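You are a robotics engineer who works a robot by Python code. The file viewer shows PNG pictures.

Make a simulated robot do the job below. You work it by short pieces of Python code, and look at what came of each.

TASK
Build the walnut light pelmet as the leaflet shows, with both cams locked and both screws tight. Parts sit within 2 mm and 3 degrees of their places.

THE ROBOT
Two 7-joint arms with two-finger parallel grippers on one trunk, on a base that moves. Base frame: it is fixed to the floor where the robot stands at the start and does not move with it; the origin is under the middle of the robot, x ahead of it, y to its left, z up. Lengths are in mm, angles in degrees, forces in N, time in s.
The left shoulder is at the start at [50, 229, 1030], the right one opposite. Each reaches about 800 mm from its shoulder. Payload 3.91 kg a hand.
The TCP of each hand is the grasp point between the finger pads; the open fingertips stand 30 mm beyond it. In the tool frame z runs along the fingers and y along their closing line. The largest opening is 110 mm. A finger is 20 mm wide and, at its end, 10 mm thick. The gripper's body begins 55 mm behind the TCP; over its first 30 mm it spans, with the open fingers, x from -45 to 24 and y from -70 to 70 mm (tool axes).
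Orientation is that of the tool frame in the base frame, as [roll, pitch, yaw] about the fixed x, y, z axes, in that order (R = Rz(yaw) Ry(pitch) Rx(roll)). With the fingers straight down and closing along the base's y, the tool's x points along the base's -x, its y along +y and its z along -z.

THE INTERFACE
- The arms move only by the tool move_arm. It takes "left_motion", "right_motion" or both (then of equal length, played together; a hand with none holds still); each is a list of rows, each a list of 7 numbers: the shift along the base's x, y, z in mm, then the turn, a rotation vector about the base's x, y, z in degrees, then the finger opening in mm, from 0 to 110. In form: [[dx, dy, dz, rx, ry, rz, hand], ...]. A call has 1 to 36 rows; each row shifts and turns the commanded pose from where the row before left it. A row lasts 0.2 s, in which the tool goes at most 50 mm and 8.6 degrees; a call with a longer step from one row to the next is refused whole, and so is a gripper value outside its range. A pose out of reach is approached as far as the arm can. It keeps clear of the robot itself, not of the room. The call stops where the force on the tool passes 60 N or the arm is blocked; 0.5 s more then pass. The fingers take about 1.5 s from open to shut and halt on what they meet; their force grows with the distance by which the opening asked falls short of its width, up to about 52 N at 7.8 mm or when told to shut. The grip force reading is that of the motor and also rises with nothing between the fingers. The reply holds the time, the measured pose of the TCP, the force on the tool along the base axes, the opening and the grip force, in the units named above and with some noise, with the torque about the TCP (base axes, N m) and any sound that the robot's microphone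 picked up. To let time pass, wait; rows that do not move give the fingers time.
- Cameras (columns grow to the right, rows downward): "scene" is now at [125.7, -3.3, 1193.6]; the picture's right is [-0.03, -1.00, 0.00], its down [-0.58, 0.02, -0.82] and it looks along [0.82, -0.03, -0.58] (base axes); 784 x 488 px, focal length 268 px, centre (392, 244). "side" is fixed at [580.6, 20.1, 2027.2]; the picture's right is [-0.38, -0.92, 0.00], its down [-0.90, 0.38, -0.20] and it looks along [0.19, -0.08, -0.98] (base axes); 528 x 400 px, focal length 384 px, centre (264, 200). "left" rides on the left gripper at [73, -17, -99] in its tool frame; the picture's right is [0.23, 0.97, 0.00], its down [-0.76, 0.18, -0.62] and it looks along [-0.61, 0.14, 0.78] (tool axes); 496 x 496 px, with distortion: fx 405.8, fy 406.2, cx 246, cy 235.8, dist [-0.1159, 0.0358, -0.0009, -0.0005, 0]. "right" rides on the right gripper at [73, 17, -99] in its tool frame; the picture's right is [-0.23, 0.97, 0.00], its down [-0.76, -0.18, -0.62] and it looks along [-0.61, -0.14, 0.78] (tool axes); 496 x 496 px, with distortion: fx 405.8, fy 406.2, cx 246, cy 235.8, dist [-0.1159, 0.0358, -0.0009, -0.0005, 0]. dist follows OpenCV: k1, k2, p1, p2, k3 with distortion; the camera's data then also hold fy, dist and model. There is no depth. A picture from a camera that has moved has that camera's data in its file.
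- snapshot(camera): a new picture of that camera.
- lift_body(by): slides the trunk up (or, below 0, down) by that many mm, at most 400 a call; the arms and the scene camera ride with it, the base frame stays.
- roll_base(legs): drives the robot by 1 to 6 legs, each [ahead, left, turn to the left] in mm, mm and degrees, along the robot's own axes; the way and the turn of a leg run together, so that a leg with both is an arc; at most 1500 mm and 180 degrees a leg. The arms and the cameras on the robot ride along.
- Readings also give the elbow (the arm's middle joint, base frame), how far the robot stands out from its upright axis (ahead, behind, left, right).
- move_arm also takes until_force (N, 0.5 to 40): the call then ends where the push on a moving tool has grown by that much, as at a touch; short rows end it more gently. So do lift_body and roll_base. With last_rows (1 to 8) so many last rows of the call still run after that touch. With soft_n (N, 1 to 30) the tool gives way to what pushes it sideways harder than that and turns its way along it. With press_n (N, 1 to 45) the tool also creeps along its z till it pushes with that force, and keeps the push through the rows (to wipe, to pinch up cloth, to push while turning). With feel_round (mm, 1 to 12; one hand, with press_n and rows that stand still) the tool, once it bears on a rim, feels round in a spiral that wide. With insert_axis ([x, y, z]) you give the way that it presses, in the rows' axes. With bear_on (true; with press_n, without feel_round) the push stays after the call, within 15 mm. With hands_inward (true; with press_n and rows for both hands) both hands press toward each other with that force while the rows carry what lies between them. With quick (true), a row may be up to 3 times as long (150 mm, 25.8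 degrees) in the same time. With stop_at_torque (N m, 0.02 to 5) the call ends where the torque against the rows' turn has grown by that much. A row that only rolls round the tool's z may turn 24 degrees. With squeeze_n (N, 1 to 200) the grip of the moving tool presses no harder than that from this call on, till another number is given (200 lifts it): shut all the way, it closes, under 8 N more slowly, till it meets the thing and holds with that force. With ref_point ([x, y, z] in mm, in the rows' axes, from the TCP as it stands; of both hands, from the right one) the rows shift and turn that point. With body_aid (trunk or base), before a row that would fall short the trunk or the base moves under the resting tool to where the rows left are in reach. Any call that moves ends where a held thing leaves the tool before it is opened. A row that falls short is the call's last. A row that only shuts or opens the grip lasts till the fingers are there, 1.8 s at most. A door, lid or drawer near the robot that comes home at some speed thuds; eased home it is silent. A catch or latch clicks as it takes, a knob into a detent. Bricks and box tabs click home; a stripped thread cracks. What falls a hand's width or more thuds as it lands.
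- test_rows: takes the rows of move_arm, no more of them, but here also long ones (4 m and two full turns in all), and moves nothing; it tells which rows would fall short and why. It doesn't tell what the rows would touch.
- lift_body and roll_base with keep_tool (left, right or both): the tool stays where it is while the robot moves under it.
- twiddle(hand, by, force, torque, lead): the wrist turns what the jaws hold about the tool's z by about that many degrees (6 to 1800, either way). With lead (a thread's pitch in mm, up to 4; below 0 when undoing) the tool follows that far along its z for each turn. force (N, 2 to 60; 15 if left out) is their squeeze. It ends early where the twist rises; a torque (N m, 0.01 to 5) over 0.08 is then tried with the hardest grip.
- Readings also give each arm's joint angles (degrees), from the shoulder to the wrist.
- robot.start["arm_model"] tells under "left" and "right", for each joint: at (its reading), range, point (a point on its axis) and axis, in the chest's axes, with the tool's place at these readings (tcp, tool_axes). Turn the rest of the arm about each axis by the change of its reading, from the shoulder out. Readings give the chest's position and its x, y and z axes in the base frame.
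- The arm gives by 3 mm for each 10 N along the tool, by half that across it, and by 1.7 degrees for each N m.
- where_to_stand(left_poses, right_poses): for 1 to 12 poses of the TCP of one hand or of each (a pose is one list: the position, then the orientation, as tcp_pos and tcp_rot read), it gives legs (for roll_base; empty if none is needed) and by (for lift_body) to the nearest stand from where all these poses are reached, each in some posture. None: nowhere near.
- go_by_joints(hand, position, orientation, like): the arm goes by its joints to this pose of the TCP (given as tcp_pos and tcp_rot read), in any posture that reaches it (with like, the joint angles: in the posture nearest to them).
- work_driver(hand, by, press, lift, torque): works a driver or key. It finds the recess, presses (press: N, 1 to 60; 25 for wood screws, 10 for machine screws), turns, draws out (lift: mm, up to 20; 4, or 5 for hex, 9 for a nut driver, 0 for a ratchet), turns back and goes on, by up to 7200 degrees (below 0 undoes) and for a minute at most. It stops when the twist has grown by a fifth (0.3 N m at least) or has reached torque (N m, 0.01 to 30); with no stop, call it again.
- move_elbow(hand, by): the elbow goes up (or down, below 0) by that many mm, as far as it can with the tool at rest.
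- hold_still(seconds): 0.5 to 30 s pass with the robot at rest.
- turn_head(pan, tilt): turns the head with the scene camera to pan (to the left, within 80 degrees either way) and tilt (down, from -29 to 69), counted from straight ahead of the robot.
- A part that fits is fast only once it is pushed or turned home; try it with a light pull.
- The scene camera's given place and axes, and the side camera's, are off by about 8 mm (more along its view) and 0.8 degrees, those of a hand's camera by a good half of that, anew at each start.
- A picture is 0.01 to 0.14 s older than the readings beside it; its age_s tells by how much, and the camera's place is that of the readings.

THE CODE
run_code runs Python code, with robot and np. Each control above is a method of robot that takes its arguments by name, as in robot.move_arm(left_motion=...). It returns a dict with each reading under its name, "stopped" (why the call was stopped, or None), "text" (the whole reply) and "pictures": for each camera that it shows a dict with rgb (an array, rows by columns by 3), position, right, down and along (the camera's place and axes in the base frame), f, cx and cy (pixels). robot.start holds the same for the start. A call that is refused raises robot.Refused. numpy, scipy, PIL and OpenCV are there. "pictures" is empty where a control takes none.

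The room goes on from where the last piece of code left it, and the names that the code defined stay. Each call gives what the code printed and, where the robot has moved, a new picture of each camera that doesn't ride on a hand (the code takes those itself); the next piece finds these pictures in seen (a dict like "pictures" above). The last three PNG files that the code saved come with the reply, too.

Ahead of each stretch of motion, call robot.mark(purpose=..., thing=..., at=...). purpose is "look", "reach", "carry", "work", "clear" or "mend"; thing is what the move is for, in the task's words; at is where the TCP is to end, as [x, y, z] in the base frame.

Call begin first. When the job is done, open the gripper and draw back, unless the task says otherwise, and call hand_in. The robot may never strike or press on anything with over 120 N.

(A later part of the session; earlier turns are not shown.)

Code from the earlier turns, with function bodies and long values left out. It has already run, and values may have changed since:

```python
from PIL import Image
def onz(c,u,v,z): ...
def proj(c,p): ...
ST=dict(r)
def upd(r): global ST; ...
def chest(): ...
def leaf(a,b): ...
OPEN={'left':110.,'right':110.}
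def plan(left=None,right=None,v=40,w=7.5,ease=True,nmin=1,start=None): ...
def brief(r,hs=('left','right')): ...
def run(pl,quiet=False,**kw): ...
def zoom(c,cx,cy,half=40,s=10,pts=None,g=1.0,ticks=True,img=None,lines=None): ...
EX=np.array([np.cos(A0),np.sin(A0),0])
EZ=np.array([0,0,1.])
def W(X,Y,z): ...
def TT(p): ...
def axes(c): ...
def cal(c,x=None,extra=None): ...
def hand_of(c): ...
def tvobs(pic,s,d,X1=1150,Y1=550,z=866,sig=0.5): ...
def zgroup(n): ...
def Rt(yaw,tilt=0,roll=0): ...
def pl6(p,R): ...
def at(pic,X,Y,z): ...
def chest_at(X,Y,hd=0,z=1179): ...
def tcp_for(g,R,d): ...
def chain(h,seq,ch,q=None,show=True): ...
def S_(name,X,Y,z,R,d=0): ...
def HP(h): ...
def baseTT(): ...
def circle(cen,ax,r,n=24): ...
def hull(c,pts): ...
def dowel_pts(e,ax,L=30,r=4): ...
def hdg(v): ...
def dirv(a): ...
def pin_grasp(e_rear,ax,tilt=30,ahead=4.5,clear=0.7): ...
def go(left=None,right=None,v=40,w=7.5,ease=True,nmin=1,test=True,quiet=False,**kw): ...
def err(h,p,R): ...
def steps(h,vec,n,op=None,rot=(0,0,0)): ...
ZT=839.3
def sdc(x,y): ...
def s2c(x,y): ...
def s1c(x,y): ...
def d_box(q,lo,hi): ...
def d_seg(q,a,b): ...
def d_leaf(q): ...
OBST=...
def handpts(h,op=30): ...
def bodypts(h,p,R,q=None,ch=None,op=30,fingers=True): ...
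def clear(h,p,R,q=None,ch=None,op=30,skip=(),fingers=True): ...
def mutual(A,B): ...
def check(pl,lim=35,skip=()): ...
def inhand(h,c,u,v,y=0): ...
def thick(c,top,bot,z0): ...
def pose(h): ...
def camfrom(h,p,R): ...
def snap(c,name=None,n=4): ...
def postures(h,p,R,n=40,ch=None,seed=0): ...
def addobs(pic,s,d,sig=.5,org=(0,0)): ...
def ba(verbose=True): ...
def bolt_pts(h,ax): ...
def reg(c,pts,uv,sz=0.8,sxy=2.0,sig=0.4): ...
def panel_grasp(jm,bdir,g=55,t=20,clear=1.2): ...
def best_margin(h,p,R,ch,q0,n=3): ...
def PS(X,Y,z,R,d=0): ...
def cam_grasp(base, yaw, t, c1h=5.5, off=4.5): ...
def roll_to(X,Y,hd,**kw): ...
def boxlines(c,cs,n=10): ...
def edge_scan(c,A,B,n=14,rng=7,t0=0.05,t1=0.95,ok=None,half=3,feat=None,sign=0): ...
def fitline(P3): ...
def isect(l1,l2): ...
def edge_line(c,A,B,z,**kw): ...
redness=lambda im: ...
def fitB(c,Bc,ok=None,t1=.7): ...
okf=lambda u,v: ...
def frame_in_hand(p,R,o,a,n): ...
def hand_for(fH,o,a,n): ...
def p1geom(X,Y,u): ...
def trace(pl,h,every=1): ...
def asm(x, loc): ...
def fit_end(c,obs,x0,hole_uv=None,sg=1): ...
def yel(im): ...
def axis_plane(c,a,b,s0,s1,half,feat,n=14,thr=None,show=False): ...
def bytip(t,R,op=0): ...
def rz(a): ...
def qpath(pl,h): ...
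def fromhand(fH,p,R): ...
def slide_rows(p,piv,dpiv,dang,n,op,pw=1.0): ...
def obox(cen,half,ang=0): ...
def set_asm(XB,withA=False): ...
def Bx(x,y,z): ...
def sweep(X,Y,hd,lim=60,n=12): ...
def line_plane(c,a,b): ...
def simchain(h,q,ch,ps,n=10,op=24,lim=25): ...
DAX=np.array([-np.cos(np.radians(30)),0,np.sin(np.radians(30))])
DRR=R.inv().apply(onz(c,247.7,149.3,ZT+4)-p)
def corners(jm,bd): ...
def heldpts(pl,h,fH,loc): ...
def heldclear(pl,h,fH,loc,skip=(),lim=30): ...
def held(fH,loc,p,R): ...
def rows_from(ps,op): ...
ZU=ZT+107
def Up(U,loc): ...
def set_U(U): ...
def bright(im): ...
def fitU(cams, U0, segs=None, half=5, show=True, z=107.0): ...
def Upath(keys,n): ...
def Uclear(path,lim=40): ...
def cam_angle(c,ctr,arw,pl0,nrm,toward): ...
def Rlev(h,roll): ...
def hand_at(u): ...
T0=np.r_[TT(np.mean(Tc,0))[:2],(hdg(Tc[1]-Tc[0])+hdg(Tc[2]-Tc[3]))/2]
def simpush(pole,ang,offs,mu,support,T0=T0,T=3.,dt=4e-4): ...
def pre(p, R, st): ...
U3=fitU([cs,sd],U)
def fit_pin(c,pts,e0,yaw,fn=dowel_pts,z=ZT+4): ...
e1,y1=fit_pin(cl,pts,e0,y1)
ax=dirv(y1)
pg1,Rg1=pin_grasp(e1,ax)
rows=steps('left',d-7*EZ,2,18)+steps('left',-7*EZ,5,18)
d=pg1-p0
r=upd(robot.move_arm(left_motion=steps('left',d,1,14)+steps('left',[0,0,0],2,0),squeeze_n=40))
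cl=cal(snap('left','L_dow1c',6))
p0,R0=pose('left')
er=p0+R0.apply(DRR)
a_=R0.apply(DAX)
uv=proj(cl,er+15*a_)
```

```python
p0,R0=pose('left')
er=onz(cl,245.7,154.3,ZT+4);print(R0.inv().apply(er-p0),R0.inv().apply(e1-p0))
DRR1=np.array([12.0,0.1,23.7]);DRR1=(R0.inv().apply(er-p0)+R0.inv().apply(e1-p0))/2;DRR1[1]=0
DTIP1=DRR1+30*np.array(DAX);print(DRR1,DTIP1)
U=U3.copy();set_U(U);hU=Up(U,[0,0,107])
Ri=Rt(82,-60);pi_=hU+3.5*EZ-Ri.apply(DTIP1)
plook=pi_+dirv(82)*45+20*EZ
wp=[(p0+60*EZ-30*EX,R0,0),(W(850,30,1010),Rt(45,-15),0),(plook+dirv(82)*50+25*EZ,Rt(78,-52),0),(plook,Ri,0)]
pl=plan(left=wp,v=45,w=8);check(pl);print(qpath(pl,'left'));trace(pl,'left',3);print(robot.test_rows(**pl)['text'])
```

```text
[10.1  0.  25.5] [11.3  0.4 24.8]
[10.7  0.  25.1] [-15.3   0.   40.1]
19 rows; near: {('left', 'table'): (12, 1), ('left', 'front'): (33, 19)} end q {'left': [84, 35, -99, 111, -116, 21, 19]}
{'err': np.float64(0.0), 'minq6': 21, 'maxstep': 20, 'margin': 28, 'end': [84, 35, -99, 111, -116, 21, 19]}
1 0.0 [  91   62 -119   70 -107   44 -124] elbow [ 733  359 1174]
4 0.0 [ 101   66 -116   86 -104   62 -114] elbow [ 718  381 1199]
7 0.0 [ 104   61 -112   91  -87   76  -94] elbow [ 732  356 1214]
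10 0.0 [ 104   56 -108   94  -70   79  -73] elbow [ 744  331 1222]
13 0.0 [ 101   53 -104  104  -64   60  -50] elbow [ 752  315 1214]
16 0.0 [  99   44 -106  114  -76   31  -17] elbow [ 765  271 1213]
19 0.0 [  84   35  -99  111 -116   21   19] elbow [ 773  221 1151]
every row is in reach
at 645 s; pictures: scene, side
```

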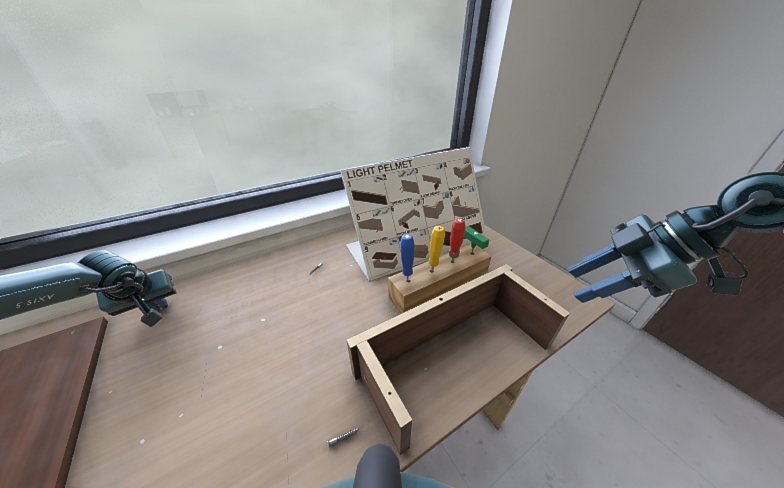

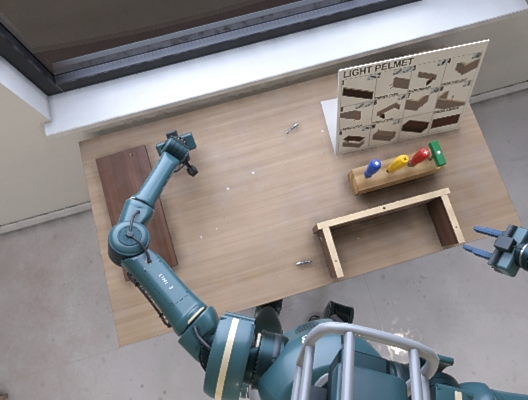

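```python
for yw in (65,82,95,110,125):
    Ri=Rt(yw,-60);pi_=hU+3.5*EZ-Ri.apply(DTIP1);plook=pi_+dirv(yw)*45+20*EZ
    ps=[('0',(p0,R0)),('up',(p0+60*EZ-30*EX,R0)),('mid',(W(830,30,1010),Rt(yw*.55,-15))),('look',(plook,Ri)),('ins',(pi_-10*EZ,Ri)),('upright',(hU+EZ*60,Rt(yw,0))),('press',(hU+EZ*42,Rt(yw,0)))]
    print(yw);simchain('left',ST['left_joint angles'],chest(),ps,op=10)
```

```text
65
up err 0.0 margin 28 minq6 43 [99, 68, -118, 81, -110, 52, -122] elbow [713, 388, 1191] {}
mid err 0.0 margin 30 minq6 58 [105, 56, -108, 98, -68, 80, -77] elbow [744, 330, 1224] {}
look err 0.0 margin 39 minq6 29 [85, 32, -98, 95, -52, 29, -52] elbow [773, 206, 1152] {}
ins err 0.0 margin 47 minq6 25 [82, 24, -99, 89, -54, 25, -51] elbow [769, 162, 1136] {'blue': 12, 'front': 3}
upright err 0.0 margin 9 minq6 27 [110, -14, -120, 58, -54, 73, -25] elbow [668, -13, 1271] {}
press err 0.0 margin 8 minq6 72 [108, -15, -121, 58, -55, 72, -24] elbow [669, -16, 1262] {'blue': 21, 'front': 12}
82
up err 0.0 margin 28 minq6 43 [99, 68, -118, 81, -110, 52, -122] elbow [713, 388, 1191] {}
mid err 0.0 margin 30 minq6 58 [105, 57, -107, 100, -69, 78, -68] elbow [741, 337, 1223] {}
look err 0.0 margin 33 minq6 20 [83, 35, -97, 111, -115, 23, 18] elbow [772, 222, 1145] {}
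ins err 0.0 margin 34 minq6 22 [78, 26, -97, 102, -120, 22, 19] elbow [768, 176, 1121] {'front': 3}
upright err 0.0 margin 13 minq6 27 [98, -10, -100, 58, -77, 85, -2] elbow [692, -5, 1220] {}
press err 0.0 margin 13 minq6 83 [96, -10, -101, 58, -78, 83, -2] elbow [693, -5, 1211] {'front': 12}
95
up err 0.0 margin 28 minq6 43 [99, 68, -118, 81, -110, 52, -122] elbow [713, 388, 1191] {}
mid err 0.0 margin 30 minq6 58 [105, 58, -107, 101, -70, 76, -60] elbow [739, 342, 1222] {}
look err 0.0 margin 19 minq6 32 [73, 33, -88, 119, -145, 41, 47] elbow [764, 214, 1101] {}
ins err 0.0 margin 16 minq6 38 [70, 25, -89, 108, -148, 38, 46] elbow [757, 173, 1083] {'front': 3}
upright err 0.0 margin 13 minq6 42 [93, -10, -91, 58, -87, 90, 11] elbow [696, -4, 1194] {}
press err 0.0 margin 13 minq6 89 [91, -10, -92, 58, -88, 89, 11] elbow [696, -4, 1184] {'front': 12}
110
up err 0.0 margin 28 minq6 43 [99, 68, -118, 81, -110, 52, -122] elbow [713, 388, 1191] {}
mid err 0.0 margin 30 minq6 58 [105, 59, -107, 103, -72, 75, -51] elbow [736, 348, 1221] {}
look err 0.0 margin 2 minq6 41 [73, 25, -91, 123, -162, 62, 69] elbow [761, 173, 1095] {}
ins err 0.0 margin 0 minq6 56 [71, 20, -92, 111, -164, 56, 69] elbow [752, 144, 1081] {'front': 3}
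upright err 0.0 margin 11 minq6 58 [89, -10, -84, 58, -94, 94, 26] elbow [696, -5, 1176] {}
press err 0.0 margin 13 minq6 93 [87, -10, -86, 58, -95, 93, 26] elbow [696, -4, 1166] {'front': 12}
125
up err 0.0 margin 28 minq6 43 [99, 68, -118, 81, -110, 52, -122] elbow [713, 388, 1191] {}
mid err 0.0 margin 30 minq6 58 [105, 60, -107, 105, -74, 73, -42] elbow [733, 353, 1220] {}
look err 0.0 margin 0 minq6 49 [81, 13, -99, 121, -164, 81, 90] elbow [754, 105, 1128] {}
ins err 0.0 margin 0 minq6 71 [84, 9, -106, 110, -164, 71, 96] elbow [749, 84, 1145] {'front': 3}
upright err 0.0 margin 10 minq6 69 [91, -10, -88, 58, -90, 92, 41] elbow [696, -4, 1186] {}
press err 0.0 margin 13 minq6 90 [89, -10, -89, 58, -91, 90, 41] elbow [696, -4, 1177] {'front': 12}
at 645 s; pictures: none, as the robot has not moved
```

```python
yw=93;Ri=Rt(yw,-60);pi_=hU+3.5*EZ-Ri.apply(DTIP1);plook=pi_+dirv(yw)*45+20*EZ
wp=[(p0+60*EZ-30*EX,R0,0),(W(830,30,1010),Rt(55,-15),0),(plook+dirv(yw)*50+25*EZ,Rt(90,-48),0),(plook,Ri,0)]
pl=plan(left=wp,v=45,w=8);check(pl);qq=qpath(pl,'left');print(qq);tt=robot.test_rows(**pl)['text'];print(tt)
if 'short' not in tt and qq['minq6']>22:
    robot.mark(purpose='carry',thing='dowel',at=[float(x) for x in pi_])
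    r=run(pl);err('left',plook,Ri)
    cl=cal(snap('left','L_dow1d',6));uv=proj(cl,hU);p0,R0=pose('left')
    Image.fromarray(zoom(cl,uv[0],uv[1]+25,70,7,lines=[proj(cl,circle(hU,EZ,4)),hull(cl,dowel_pts(p0+R0.apply(DRR1),R0.apply(DAX))),proj(cl,Up(U,[[x,9,107] for x in range(-40,41,10)])),proj(cl,Up(U,[[x,-9,107] for x in range(-40,41,10)]))])).save('a.png')
    Image.fromarray(cl['rgb']).save('b.png')
```

```text
20 rows; near: {('left', 'table'): (12, 1), ('left', 'front'): (33, 20)} end q {'left': [77, 34, -92, 118, -143, 36, 47]}
{'err': np.float64(0.0), 'minq6': 36, 'maxstep': 22, 'margin': 21, 'end': [77, 34, -92, 118, -143, 36, 47]}
every row is in reach
t=649.8 stopped=None
 left: p=[648.5, -307.2, 1004.5] r=[179.7, -59.7, -93.4] F=[0.1, 0.4, 0.2] T=[-0.01, 0.01, -0.01] open=6.2 grip=37.4 q=[81.4, 33.1, -96.2, 117.7, -144.3, 34.7, 51.7]
 >> left joints allow a turn about the tool's z of: [260.0, -190.0] | stops so far: 1
left err T [-0.22, -0.27, 0.47] rot [0.27, 0.1, -0.12]
zoom origin 164 89 scale 7
at 650 s; pictures: scene, side, a.png, b.png
```

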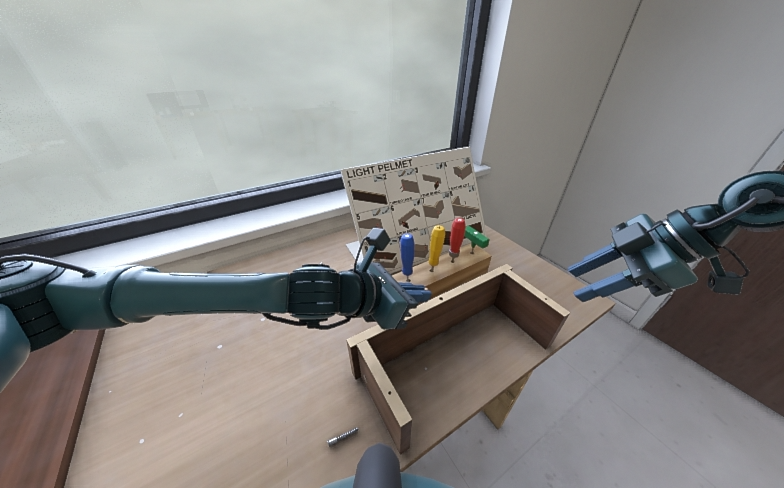

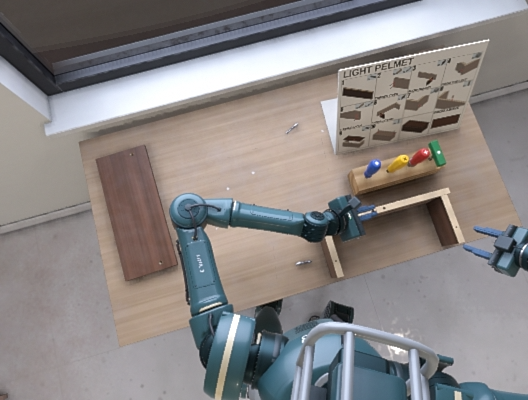

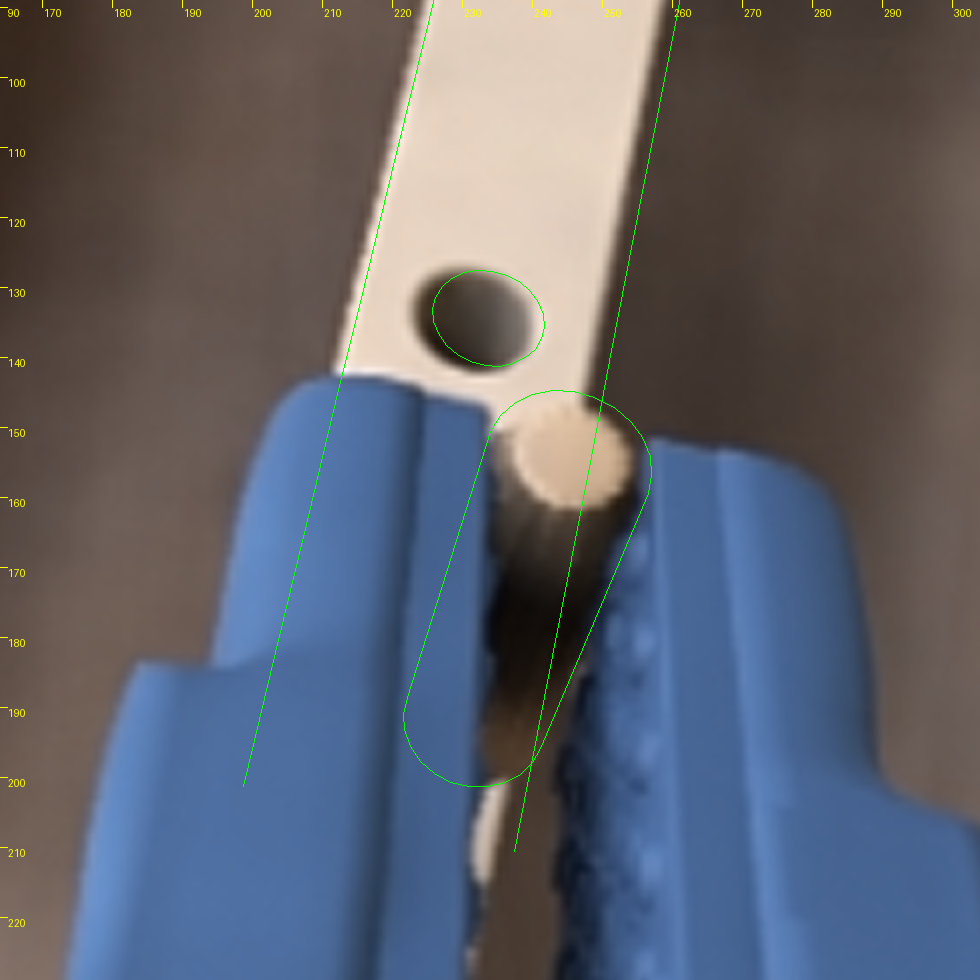

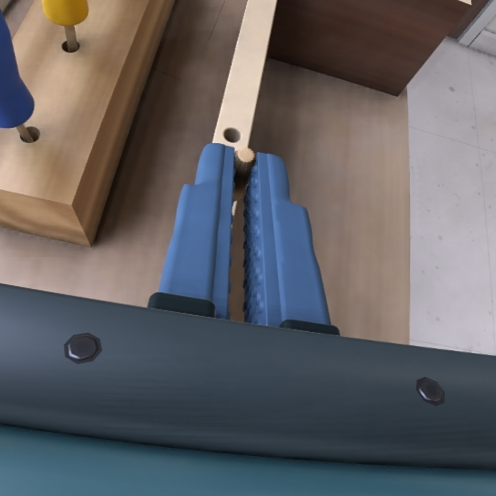

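```python
hh=onz(cl,231.5,134.6,ZU);print(TT(hh),TT(hU))
print(proj(cl,p0+R0.apply(DRR1)))
DT=DTIP1+np.array([0.3,0.3,-0.2])
pi_=hh+3.5*EZ-Ri.apply(DT)
r=go(left=[(pi_+8*EZ,Ri,0),(pi_,Ri,0)],v=15,nmin=4);err('left',pi_,Ri)
p0,R0=pose('left');print('tip-hole',TT(p0+R0.apply(DT)-hh))
cl=cal(snap('left','L_dow1e',6));uv=proj(cl,hh)
Image.fromarray(zoom(cl,uv[0],uv[1]-25,70,7,lines=[proj(cl,circle(hh,EZ,4)),hull(cl,dowel_pts(p0+R0.apply(DRR1),R0.apply(DAX))),proj(cl,Up(U,[[x,9,107] for x in range(-60,41,10)])+hh-hU),proj(cl,Up(U,[[x,-9,107] for x in range(-60,41,10)])+hh-hU)])).save('a.png')
```

```text
[ 683.8 -303.7  946.3] [ 682.7 -304.2  946.3]
[246.1 153.2]
t=651.2 stopped=None
 left: p=[644.9, -353.4, 983.1] r=[-179.4, -59.9, -93.6] F=[0.3, 0.9, 1.2] T=[0.02, -0.01, 0.0] open=6.2 grip=37.3 q=[78.3, 24.8, -96.5, 107.8, -147.8, 33.4, 52.5]
 >> left joints allow a turn about the tool's z of: [250.0, -190.0] | stops so far: 1
left err T [-1.43, -1.3, 0.03] rot [0.08, -0.31, 0.36]
tip-hole [-1.1 -1.2  3.5]
zoom origin 157 104 scale 7
at 651 s; pictures: scene, side, a.png
```

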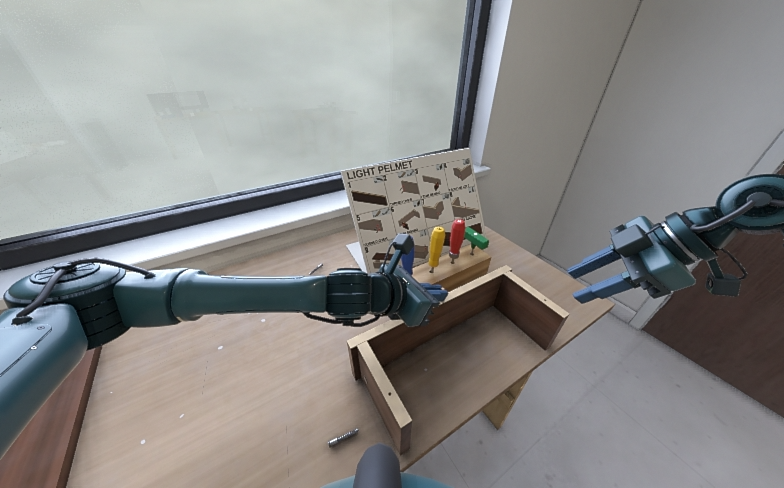

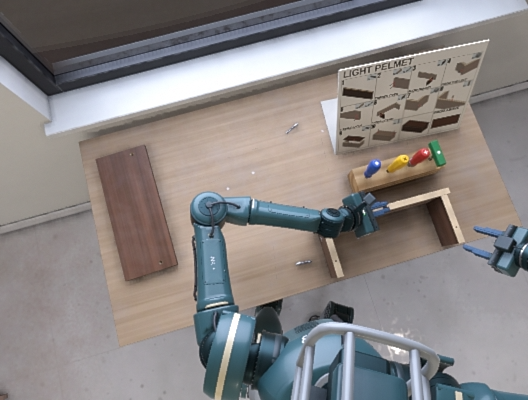

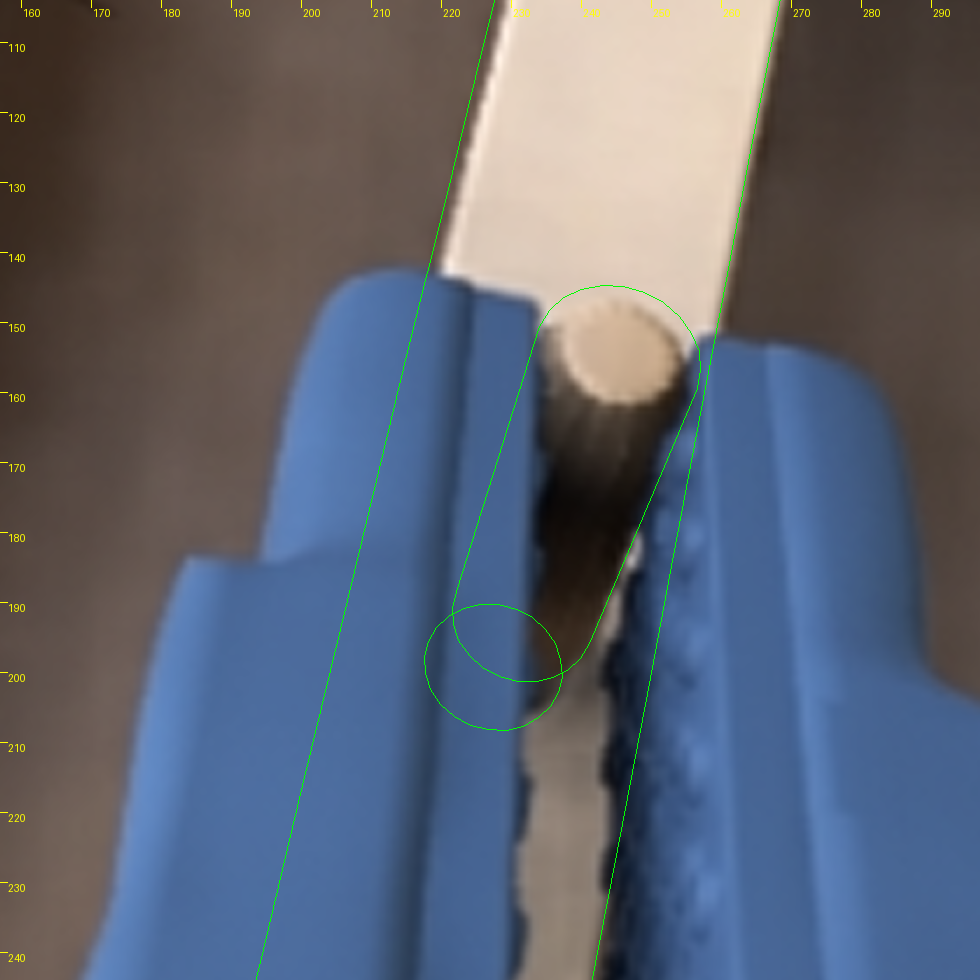

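```python
robot.mark(purpose='work',thing='dowel',at=[float(x) for x in pi_-11*EZ])
r=upd(robot.move_arm(left_motion=steps('left',W(0.7,0.6,-2.0),2,0)));brief(r,['left'])
p0,R0=pose('left');print('tip-hole',TT(p0+R0.apply(DT)-hh))
r=upd(robot.move_arm(left_motion=steps('left',[0,0,0],6,0),press_n=20,insert_axis=[0,0,-1]));brief(r,['left'])
p0,R0=pose('left');print('tip-hole',TT(p0+R0.apply(DT)-hh))
cl=cal(snap('left','L_dow1f',6));uv=proj(cl,hh)
Image.fromarray(zoom(cl,uv[0],uv[1]-15,70,7,lines=[proj(cl,circle(hh,EZ,4)),hull(cl,dowel_pts(p0+R0.apply(DRR1),R0.apply(DAX)))])).save('a.png')
cs=cal(snap('scene',None,6));uv=proj(cs,hh);Image.fromarray(zoom(cs,uv[0],uv[1]-5,30,14)).save('b.png')
```

```text
t=651.7 stopped=None
 left: p=[646.9, -352.4, 979.3] r=[-179.4, -60.0, -93.6] F=[0.0, 0.2, 0.7] T=[0.0, 0.01, -0.04] open=6.2 grip=36.9 q=[77.9, 25.0, -96.5, 107.6, -148.0, 33.1, 52.3]
 >> left joints allow a turn about the tool's z of: [250.0, -190.0] | stops so far: 1
tip-hole [ 0.6 -0.1  0.4]
t=653.2 stopped=None
 left: p=[644.8, -352.8, 972.2] r=[-179.0, -61.5, -94.5] F=[-0.8, 2.1, 16.7] T=[-0.4, 0.03, -0.03] open=6.2 grip=36.8 q=[75.0, 25.3, -95.7, 106.7, -151.1, 31.2, 51.8]
 >> left joints allow a turn about the tool's z of: [250.0, -190.0] | stops so far: 1
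tip-hole [-0.3 -1.5 -6.1]
zoom origin 163 104 scale 7
zoom origin 410 264 scale 14
at 653 s; pictures: scene, side, a.png, b.png
```

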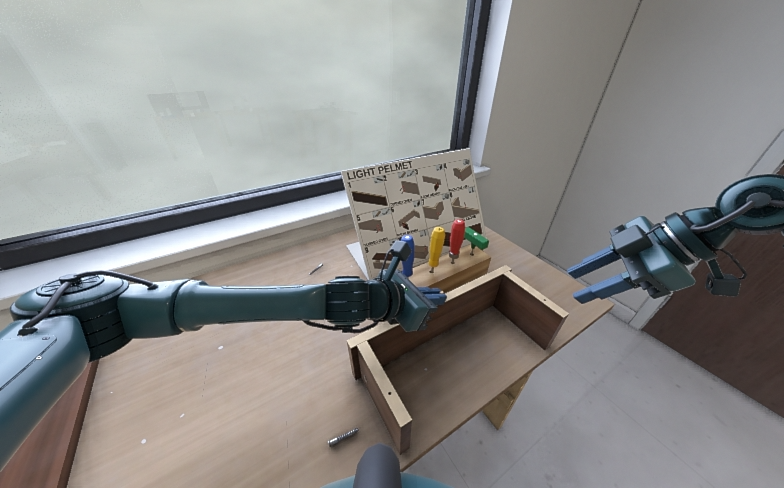

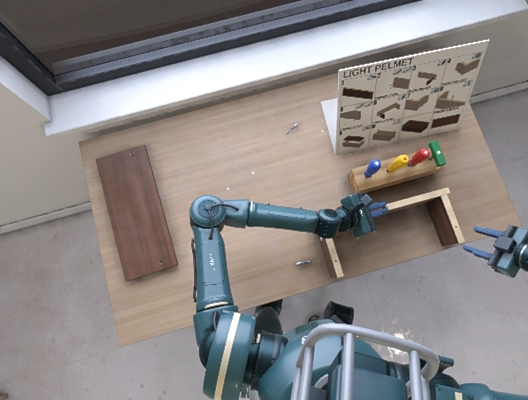

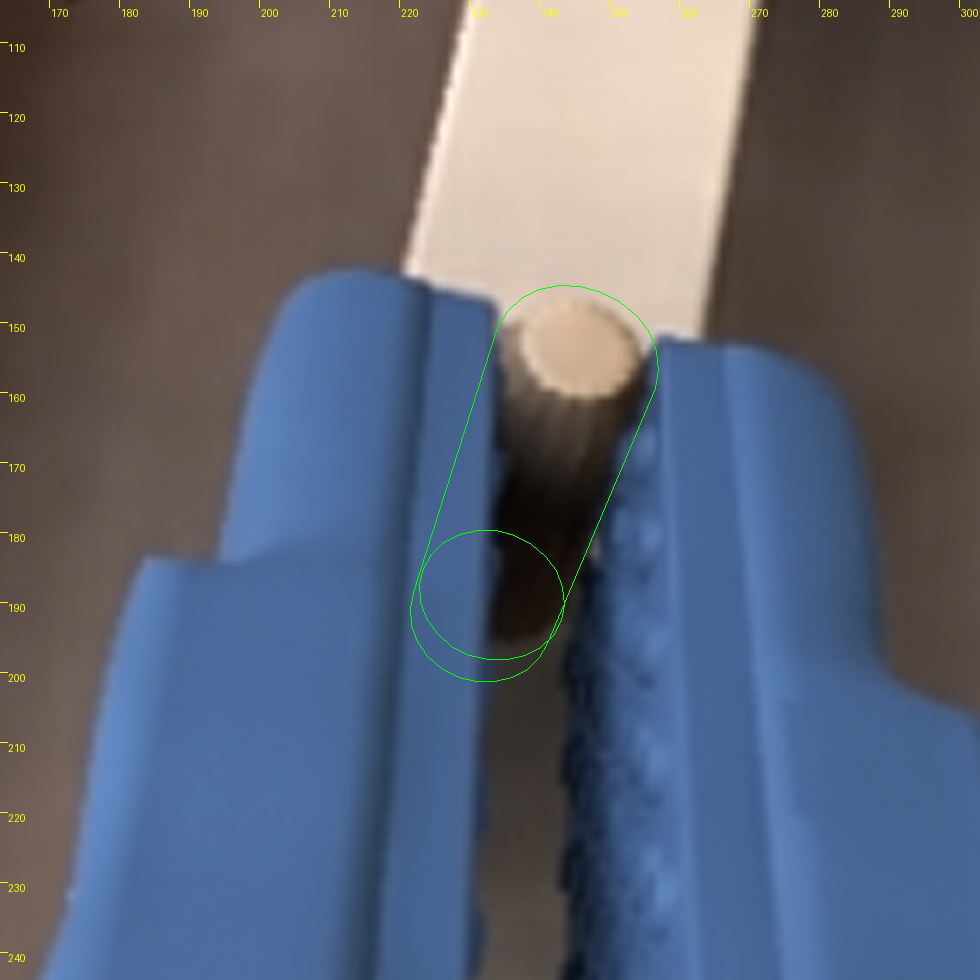

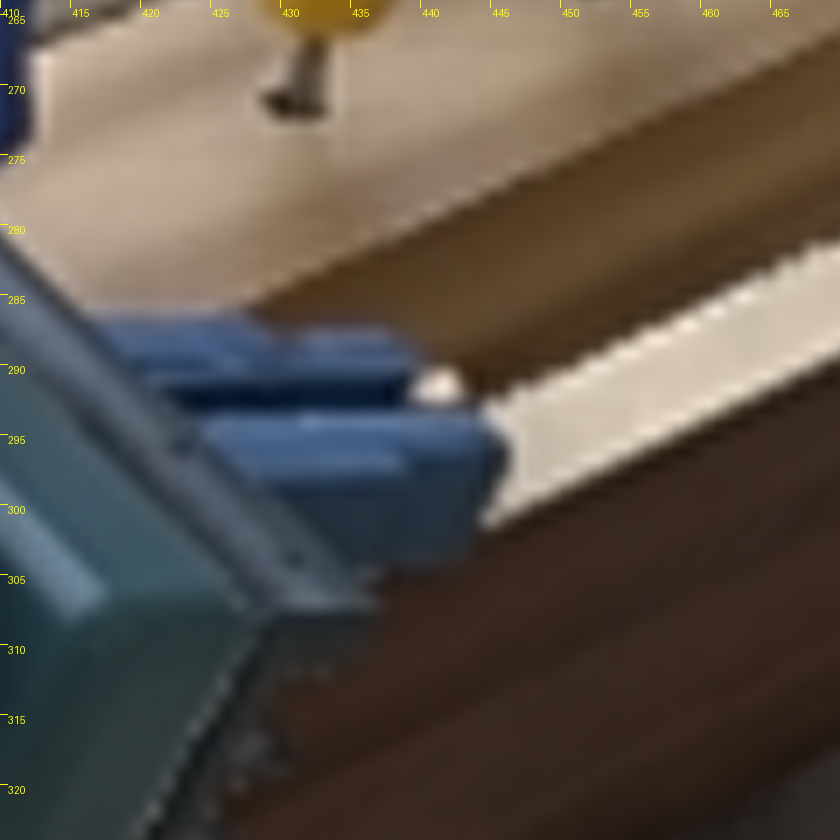

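```python
top_d=p0+R0.apply(DRR1);print(TT(top_d),TT(hh))
r=upd(robot.move_arm(left_motion=steps('left',3.5*EZ,1,0)+steps('left',[0,0,0],1,22)));OPEN['left']=22;brief(r,['left'])
p0,R0=pose('left')
Ru=Rt(90,0);pu=hh+EZ*(24+30+6)
tipw=lambda t,R:(np.array(t)-R.apply([0,0,30]))
t0=p0+R0.apply([0,0,30])
wp=[(tipw(t0+W(0,6,22),Rt(93,-55)),Rt(93,-55),22),(tipw(hh+W(0,4,42),Rt(92,-30)),Rt(92,-30),8),(pu+3*EZ,Rt(90,-3),0),(pu,Ru,0)]
pl=plan(left=wp,v=30,w=8);check(pl);qq=qpath(pl,'left');print(qq);tt=robot.test_rows(**pl)['text'];print(tt)
```

```text
[ 683.5 -304.4  969.8] [ 683.8 -303.7  946.3]
t=654.0 stopped=None
 left: p=[647.7, -352.5, 964.3] r=[-179.8, -60.4, -93.4] F=[-1.0, 0.3, -0.1] T=[-0.02, -0.02, -0.02] open=22.5 grip=0.0 q=[74.8, 25.1, -96.0, 106.3, -150.4, 31.9, 51.6]
 >> left joints allow a turn about the tool's z of: [250.0, -190.0] | stops so far: 1
10 rows; near: {('left', 'front'): (2, 1)} end q {'left': [97, -10, -98, 59, -79, 85, 6]}
{'err': np.float64(0.0), 'minq6': 32, 'maxstep': 15, 'margin': 13, 'end': [97, -10, -98, 59, -79, 85, 6]}
every row is in reach
at 654 s; pictures: scene, side
```

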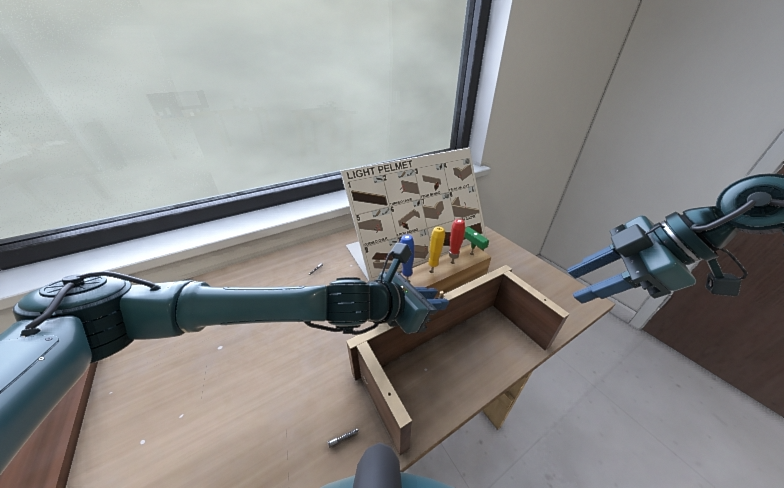

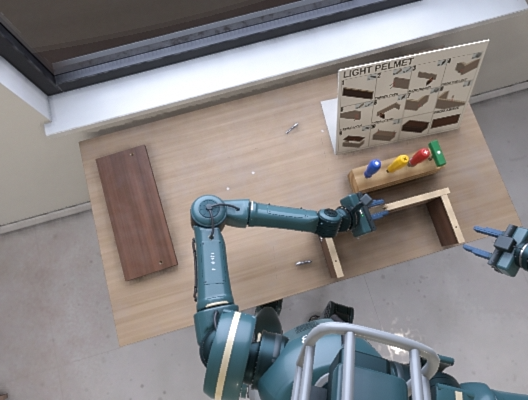

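```python
wp=[(tipw(t0+W(0,2,14),R0),R0,24),(tipw(hh+W(0,6,40),Rt(93,-50)),Rt(93,-50),22),(tipw(hh+W(0,4,44),Rt(92,-28)),Rt(92,-28),8),(pu+3*EZ,Rt(90,-3),0),(pu,Ru,0)]
pl=plan(left=wp,v=30,w=8);check(pl);qq=qpath(pl,'left');print(qq)
robot.mark(purpose='reach',thing='dowel',at=[float(x) for x in pu])
r=run(pl);err('left',pu,Ru)
cl=cal(snap('left','L_dow1g',6));uv=proj(cl,hh+15*EZ);p0,R0=pose('left')
Image.fromarray(zoom(cl,uv[0],uv[1],70,7,lines=[proj(cl,circle(hh,EZ,4)),hull(cl,dowel_pts(hh+24*EZ,-EZ,24))])).save('a.png')
cs=cal(snap('scene',None,6));uv=proj(cs,hh);Image.fromarray(zoom(cs,uv[0],uv[1]-5,30,14)).save('b.png')
```

```text
11 rows; near: {('left', 'front'): (2, 1)} end q {'left': [97, -10, -98, 59, -79, 86, 6]}
{'err': np.float64(0.0), 'minq6': 32, 'maxstep': 16, 'margin': 13, 'end': [97, -10, -98, 59, -79, 86, 6]}
t=656.4 stopped=None
 left: p=[643.7, -379.8, 1008.0] r=[179.7, 0.2, -96.5] F=[-0.1, -0.2, 0.7] T=[0.0, -0.02, -0.01] open=0.0 grip=22.6 q=[99.8, -10.6, -102.4, 58.1, -73.8, 83.4, 4.8]
 >> left joints allow a turn about the tool's z of: [170.0, -170.0] | stops so far: 1
left err T [-0.64, -1.0, 1.9] rot [0.21, 0.27, -0.08]
zoom origin 167 83 scale 7
zoom origin 410 263 scale 14
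at 656 s; pictures: scene, side, a.png, b.png
```

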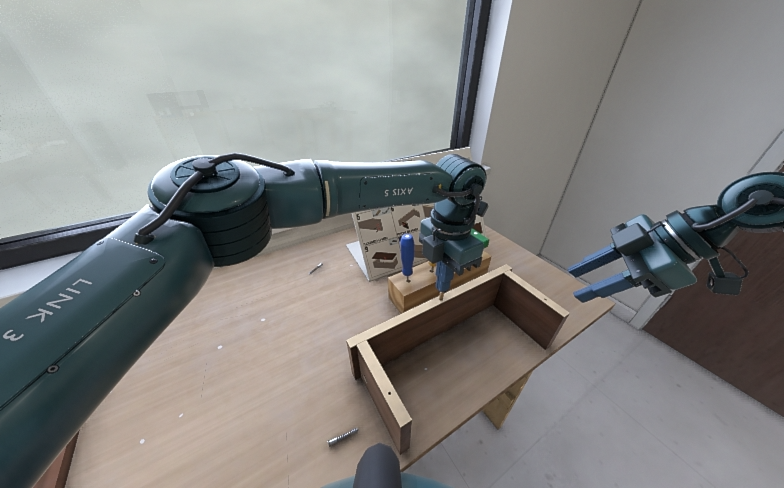

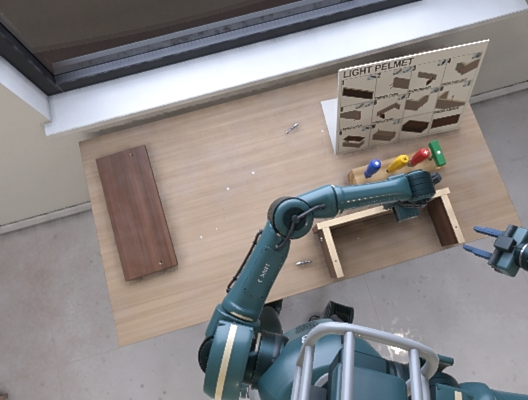

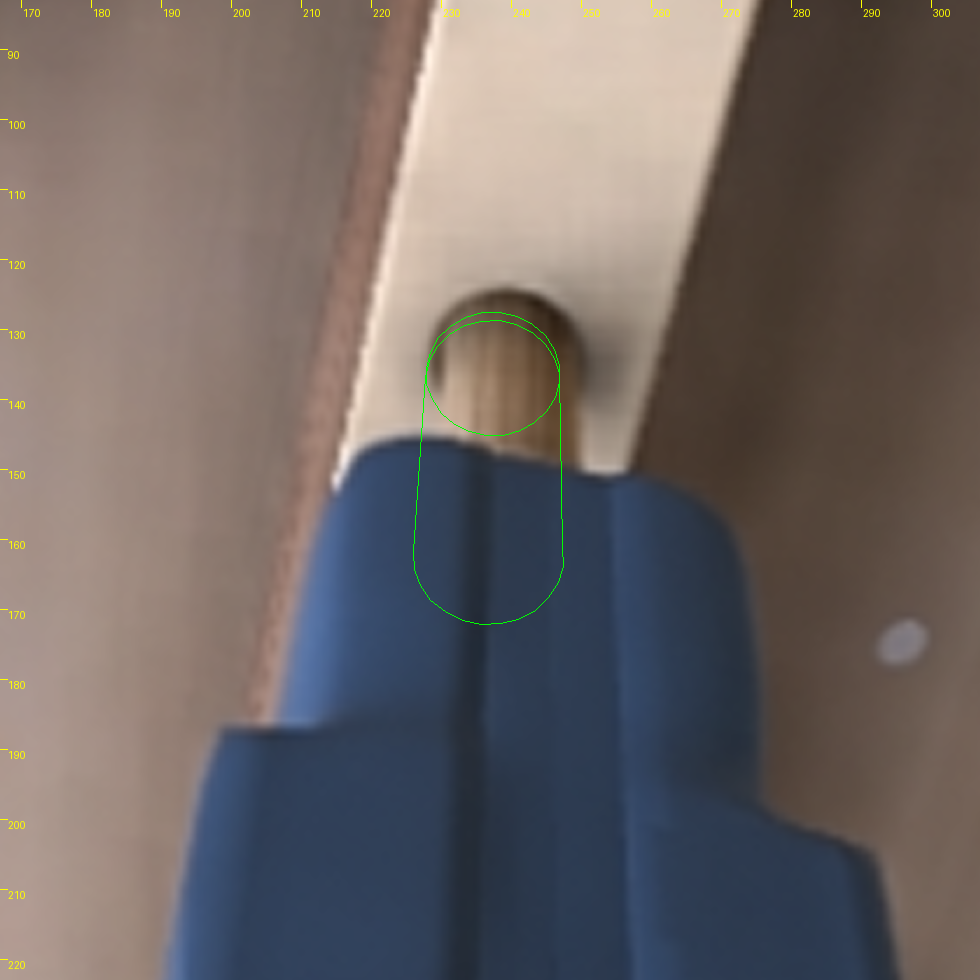

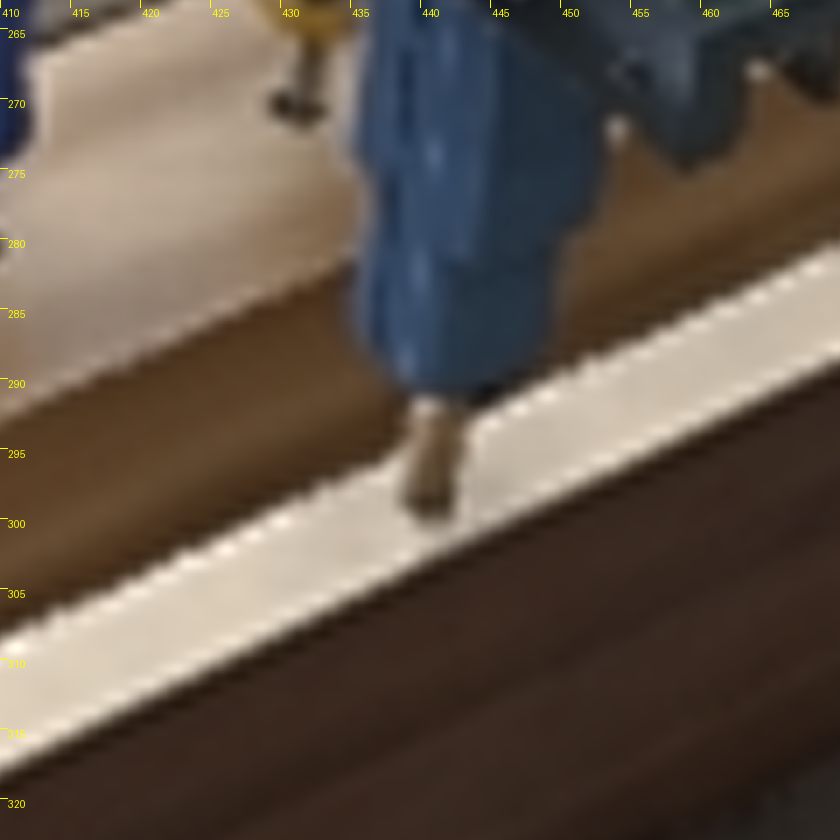

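```python
robot.mark(purpose='work',thing='dowel',at=[float(x) for x in hh+42*EZ])
r=upd(robot.move_arm(left_motion=steps('left',W(-0.2,0,-6),2,0)));
r=upd(robot.move_arm(left_motion=steps('left',[0,0,0],12,0),press_n=40));brief(r,['left'])
p0,R0=pose('left');print('fingertip over edge',TT(p0+R0.apply([0,0,30])-hh))
cs=cal(snap('scene',None,6));uv=proj(cs,hh);Image.fromarray(zoom(cs,uv[0],uv[1]-5,30,14)).save('b.png')
```

```text
t=660.0 stopped=None
 left: p=[643.6, -379.1, 987.5] r=[-179.6, -0.3, -96.5] F=[0.8, 2.9, 40.0] T=[0.03, -0.05, -0.06] open=0.0 grip=23.0 q=[97.9, -10.9, -103.8, 58.3, -75.6, 81.2, 5.3]
 >> left joints allow a turn about the tool's z of: [170.0, -170.0] | stops so far: 1
fingertip over edge [-1.   0.  10.9]
zoom origin 410 263 scale 14
at 660 s; pictures: scene, side, b.png
```

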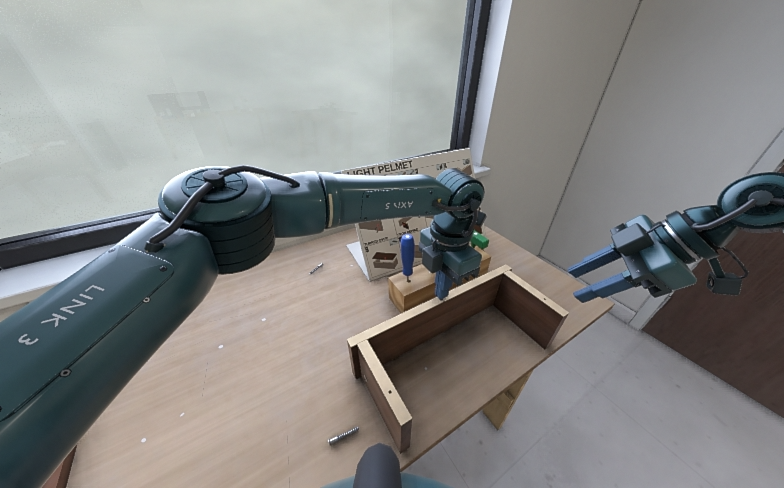

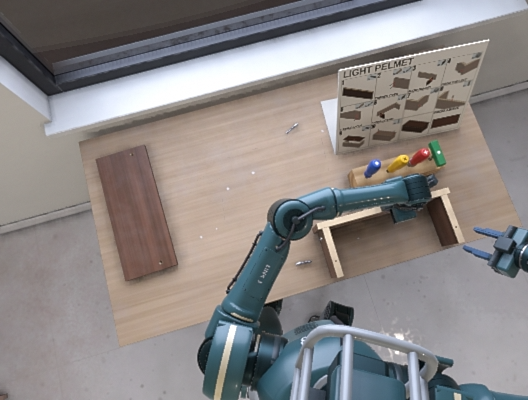

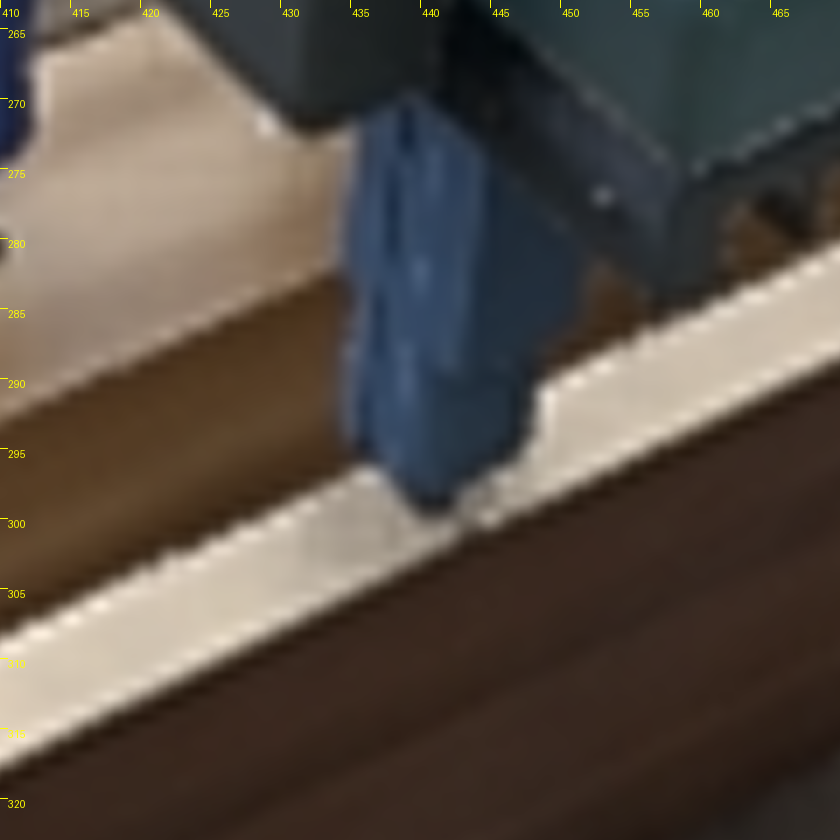

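```python
OBST['dowel']=obox(TT(hh+6*EZ),[4,4,6],0)
print(T0)
SP=(280,220,-30);pole=W(630,478,0)
def pushpose(a,gap=0,z=ZT+33.5):
    c=W(T0[0],T0[1],0)+90*dirv(T0[2])+(90+gap)*dirv(T0[2]+90);p=pole+rz(a).apply(c-pole);p[2]=z
    return p,Rt(T0[2]+90+a,0)
ps0,Rs0=pushpose(0,8)
pp,Rp=pre(ps0+75*EZ,Rs0,SP);print(TT(ps0),TT(pp))
p0,R0=pose('left')
wp=[(p0+45*EZ,R0,0),(W(740,-110,1030),Rt(91,0),30),(pp,Rp,104)]
pl=plan(left=wp,v=45,w=8);check(pl);qq=qpath(pl,'left');print(qq);tt=robot.test_rows(**pl)['text'];print(tt)
ps=[('pre',(ps0+75*EZ,Rs0)),('dn',(ps0,Rs0))]+[(str(a),pushpose(a)) for a in (-15,-30,-45,-60,-75,-92.5)]
simchain('left',qq['end'],chest_at(*SP),ps,op=104,lim=40)
```

```text
[892.8 407.9   2.5]
[978.5 509.7 872.8] [1004.   336.   947.8]
20 rows; near: {('left', 'front'): (24, 1), ('left', 'dowel'): (13, 1)} end q {'left': [98, 68, -113, 56, -79, 79, -72]}
{'err': np.float64(0.0), 'minq6': 79, 'maxstep': 12, 'margin': 12, 'end': [98, 68, -113, 56, -79, 79, -72]}
every row is in reach
dn err 0.0 margin 33 minq6 69 [88, 66, -114, 52, -74, 69, -74] elbow [700, 559, 1165] {'table': 4, 'top': 7}
-15 err 0.0 margin 33 minq6 69 [89, 59, -114, 60, -78, 69, -74] elbow [717, 528, 1168] {'table': 4, 'top': -4}
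-30 err 0.0 margin 33 minq6 68 [90, 54, -114, 70, -81, 68, -74] elbow [728, 503, 1173] {'table': 4, 'top': -4}
-45 err 0.0 margin 33 minq6 67 [92, 49, -114, 80, -85, 67, -73] elbow [737, 478, 1177] {'table': 4, 'top': 28}
-60 err 0.0 margin 32 minq6 67 [92, 44, -115, 92, -89, 67, -71] elbow [743, 452, 1181] {'table': 4}
-75 err 0.0 margin 32 minq6 67 [93, 39, -115, 104, -93, 67, -68] elbow [747, 423, 1183] {'table': 4}
-92.5 err 0.0 margin 27 minq6 67 [93, 31, -116, 117, -100, 67, -62] elbow [748, 382, 1182] {'table': 4}
at 660 s; pictures: scene, side
```

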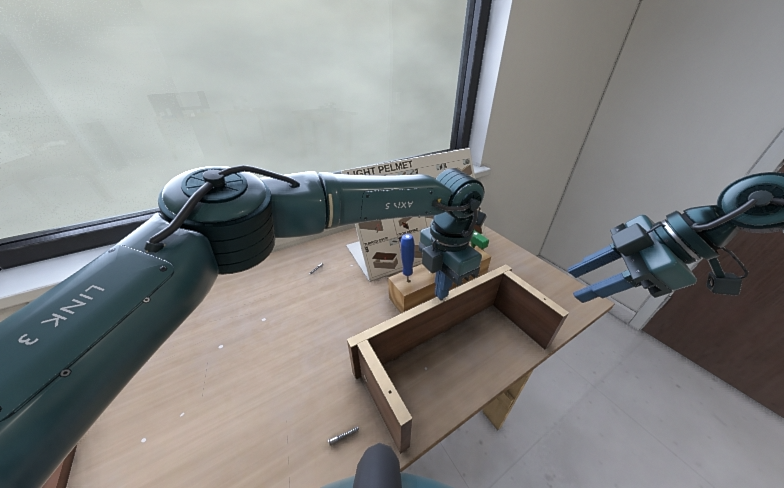

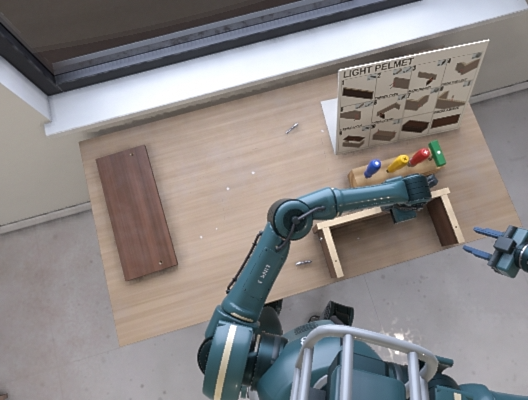

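```python
pl['left_motion']=steps('left',12*EZ,1,0)+pl['left_motion']
robot.mark(purpose='reach',thing='top board',at=[float(x) for x in ps0])
r=run(pl,squeeze_n=200);err('left',pp,Rp)
m=sweep(*SP)
if not r['stopped'] and m>25:
    r=roll_to(*SP)
    cl=cal(snap('left','L_top0',6));sd=cal(snap('side','T_top0',6));cs=cal(snap('scene','S_top0',6))
    def Tp(T,loc,z0=None):
        loc=np.atleast_2d(loc);return np.squeeze(W(T[0],T[1],ZT if z0 is None else z0)+np.outer(loc[:,0],dirv(T[2]))+np.outer(loc[:,1],dirv(T[2]+90))+np.outer(loc[:,2],EZ))
    def rect(z,a=199.5,b=80,n=12):
        C=np.array([[-a,b,z],[a,b,z],[a,-b,z],[-a,-b,z],[-a,b,z]]);return np.vstack([np.linspace(C[i],C[i+1],n) for i in range(4)])
    Image.fromarray(zoom(cl,248,248,248,2,lines=[proj(cl,Tp(T0,[[x,80,18] for x in range(-20,200,10)]))])).save('a.png')
```

```text
t=665.0 stopped=None
 left: p=[1037.6, 220.5, 940.5] r=[179.4, 0.6, -92.3] F=[0.3, -0.9, -0.6] T=[0.02, -0.01, -0.05] open=104.1 grip=0.0 q=[95.0, 67.6, -110.4, 54.2, -79.4, 79.2, -72.5]
 >> left joints allow a turn about the tool's z of: [100.0, -240.0] | stops so far: 1
left err T [2.35, 1.29, -7.1] rot [0.62, 0.68, -0.08]
sweep {('left', 'top'): (53, 0.91)}
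t=667.3 stopped=None
 left: p=[1030.6, 394.8, 940.9] r=[179.3, 0.7, -94.3] F=[0.3, 0.6, -0.6] T=[0.03, 0.0, -0.01] open=104.1 grip=0.0 q=[95.0, 67.6, -110.4, 54.2, -79.4, 79.2, -72.4]
 right: p=[437.8, -339.7, 1051.1] r=[-173.6, 34.2, -142.8] F=[-0.7, 0.7, 0.2] T=[0.0, 0.01, -0.03] open=45.8 grip=0.0 q=[116.9, 85.6, -113.6, 109.5, -64.0, 65.9, 127.2]
 >> stops so far: 1
base (array([280.6, 218.1]), -30.1)
zoom origin 0 0 scale 2
at 667 s; pictures: scene, side, a.png
```

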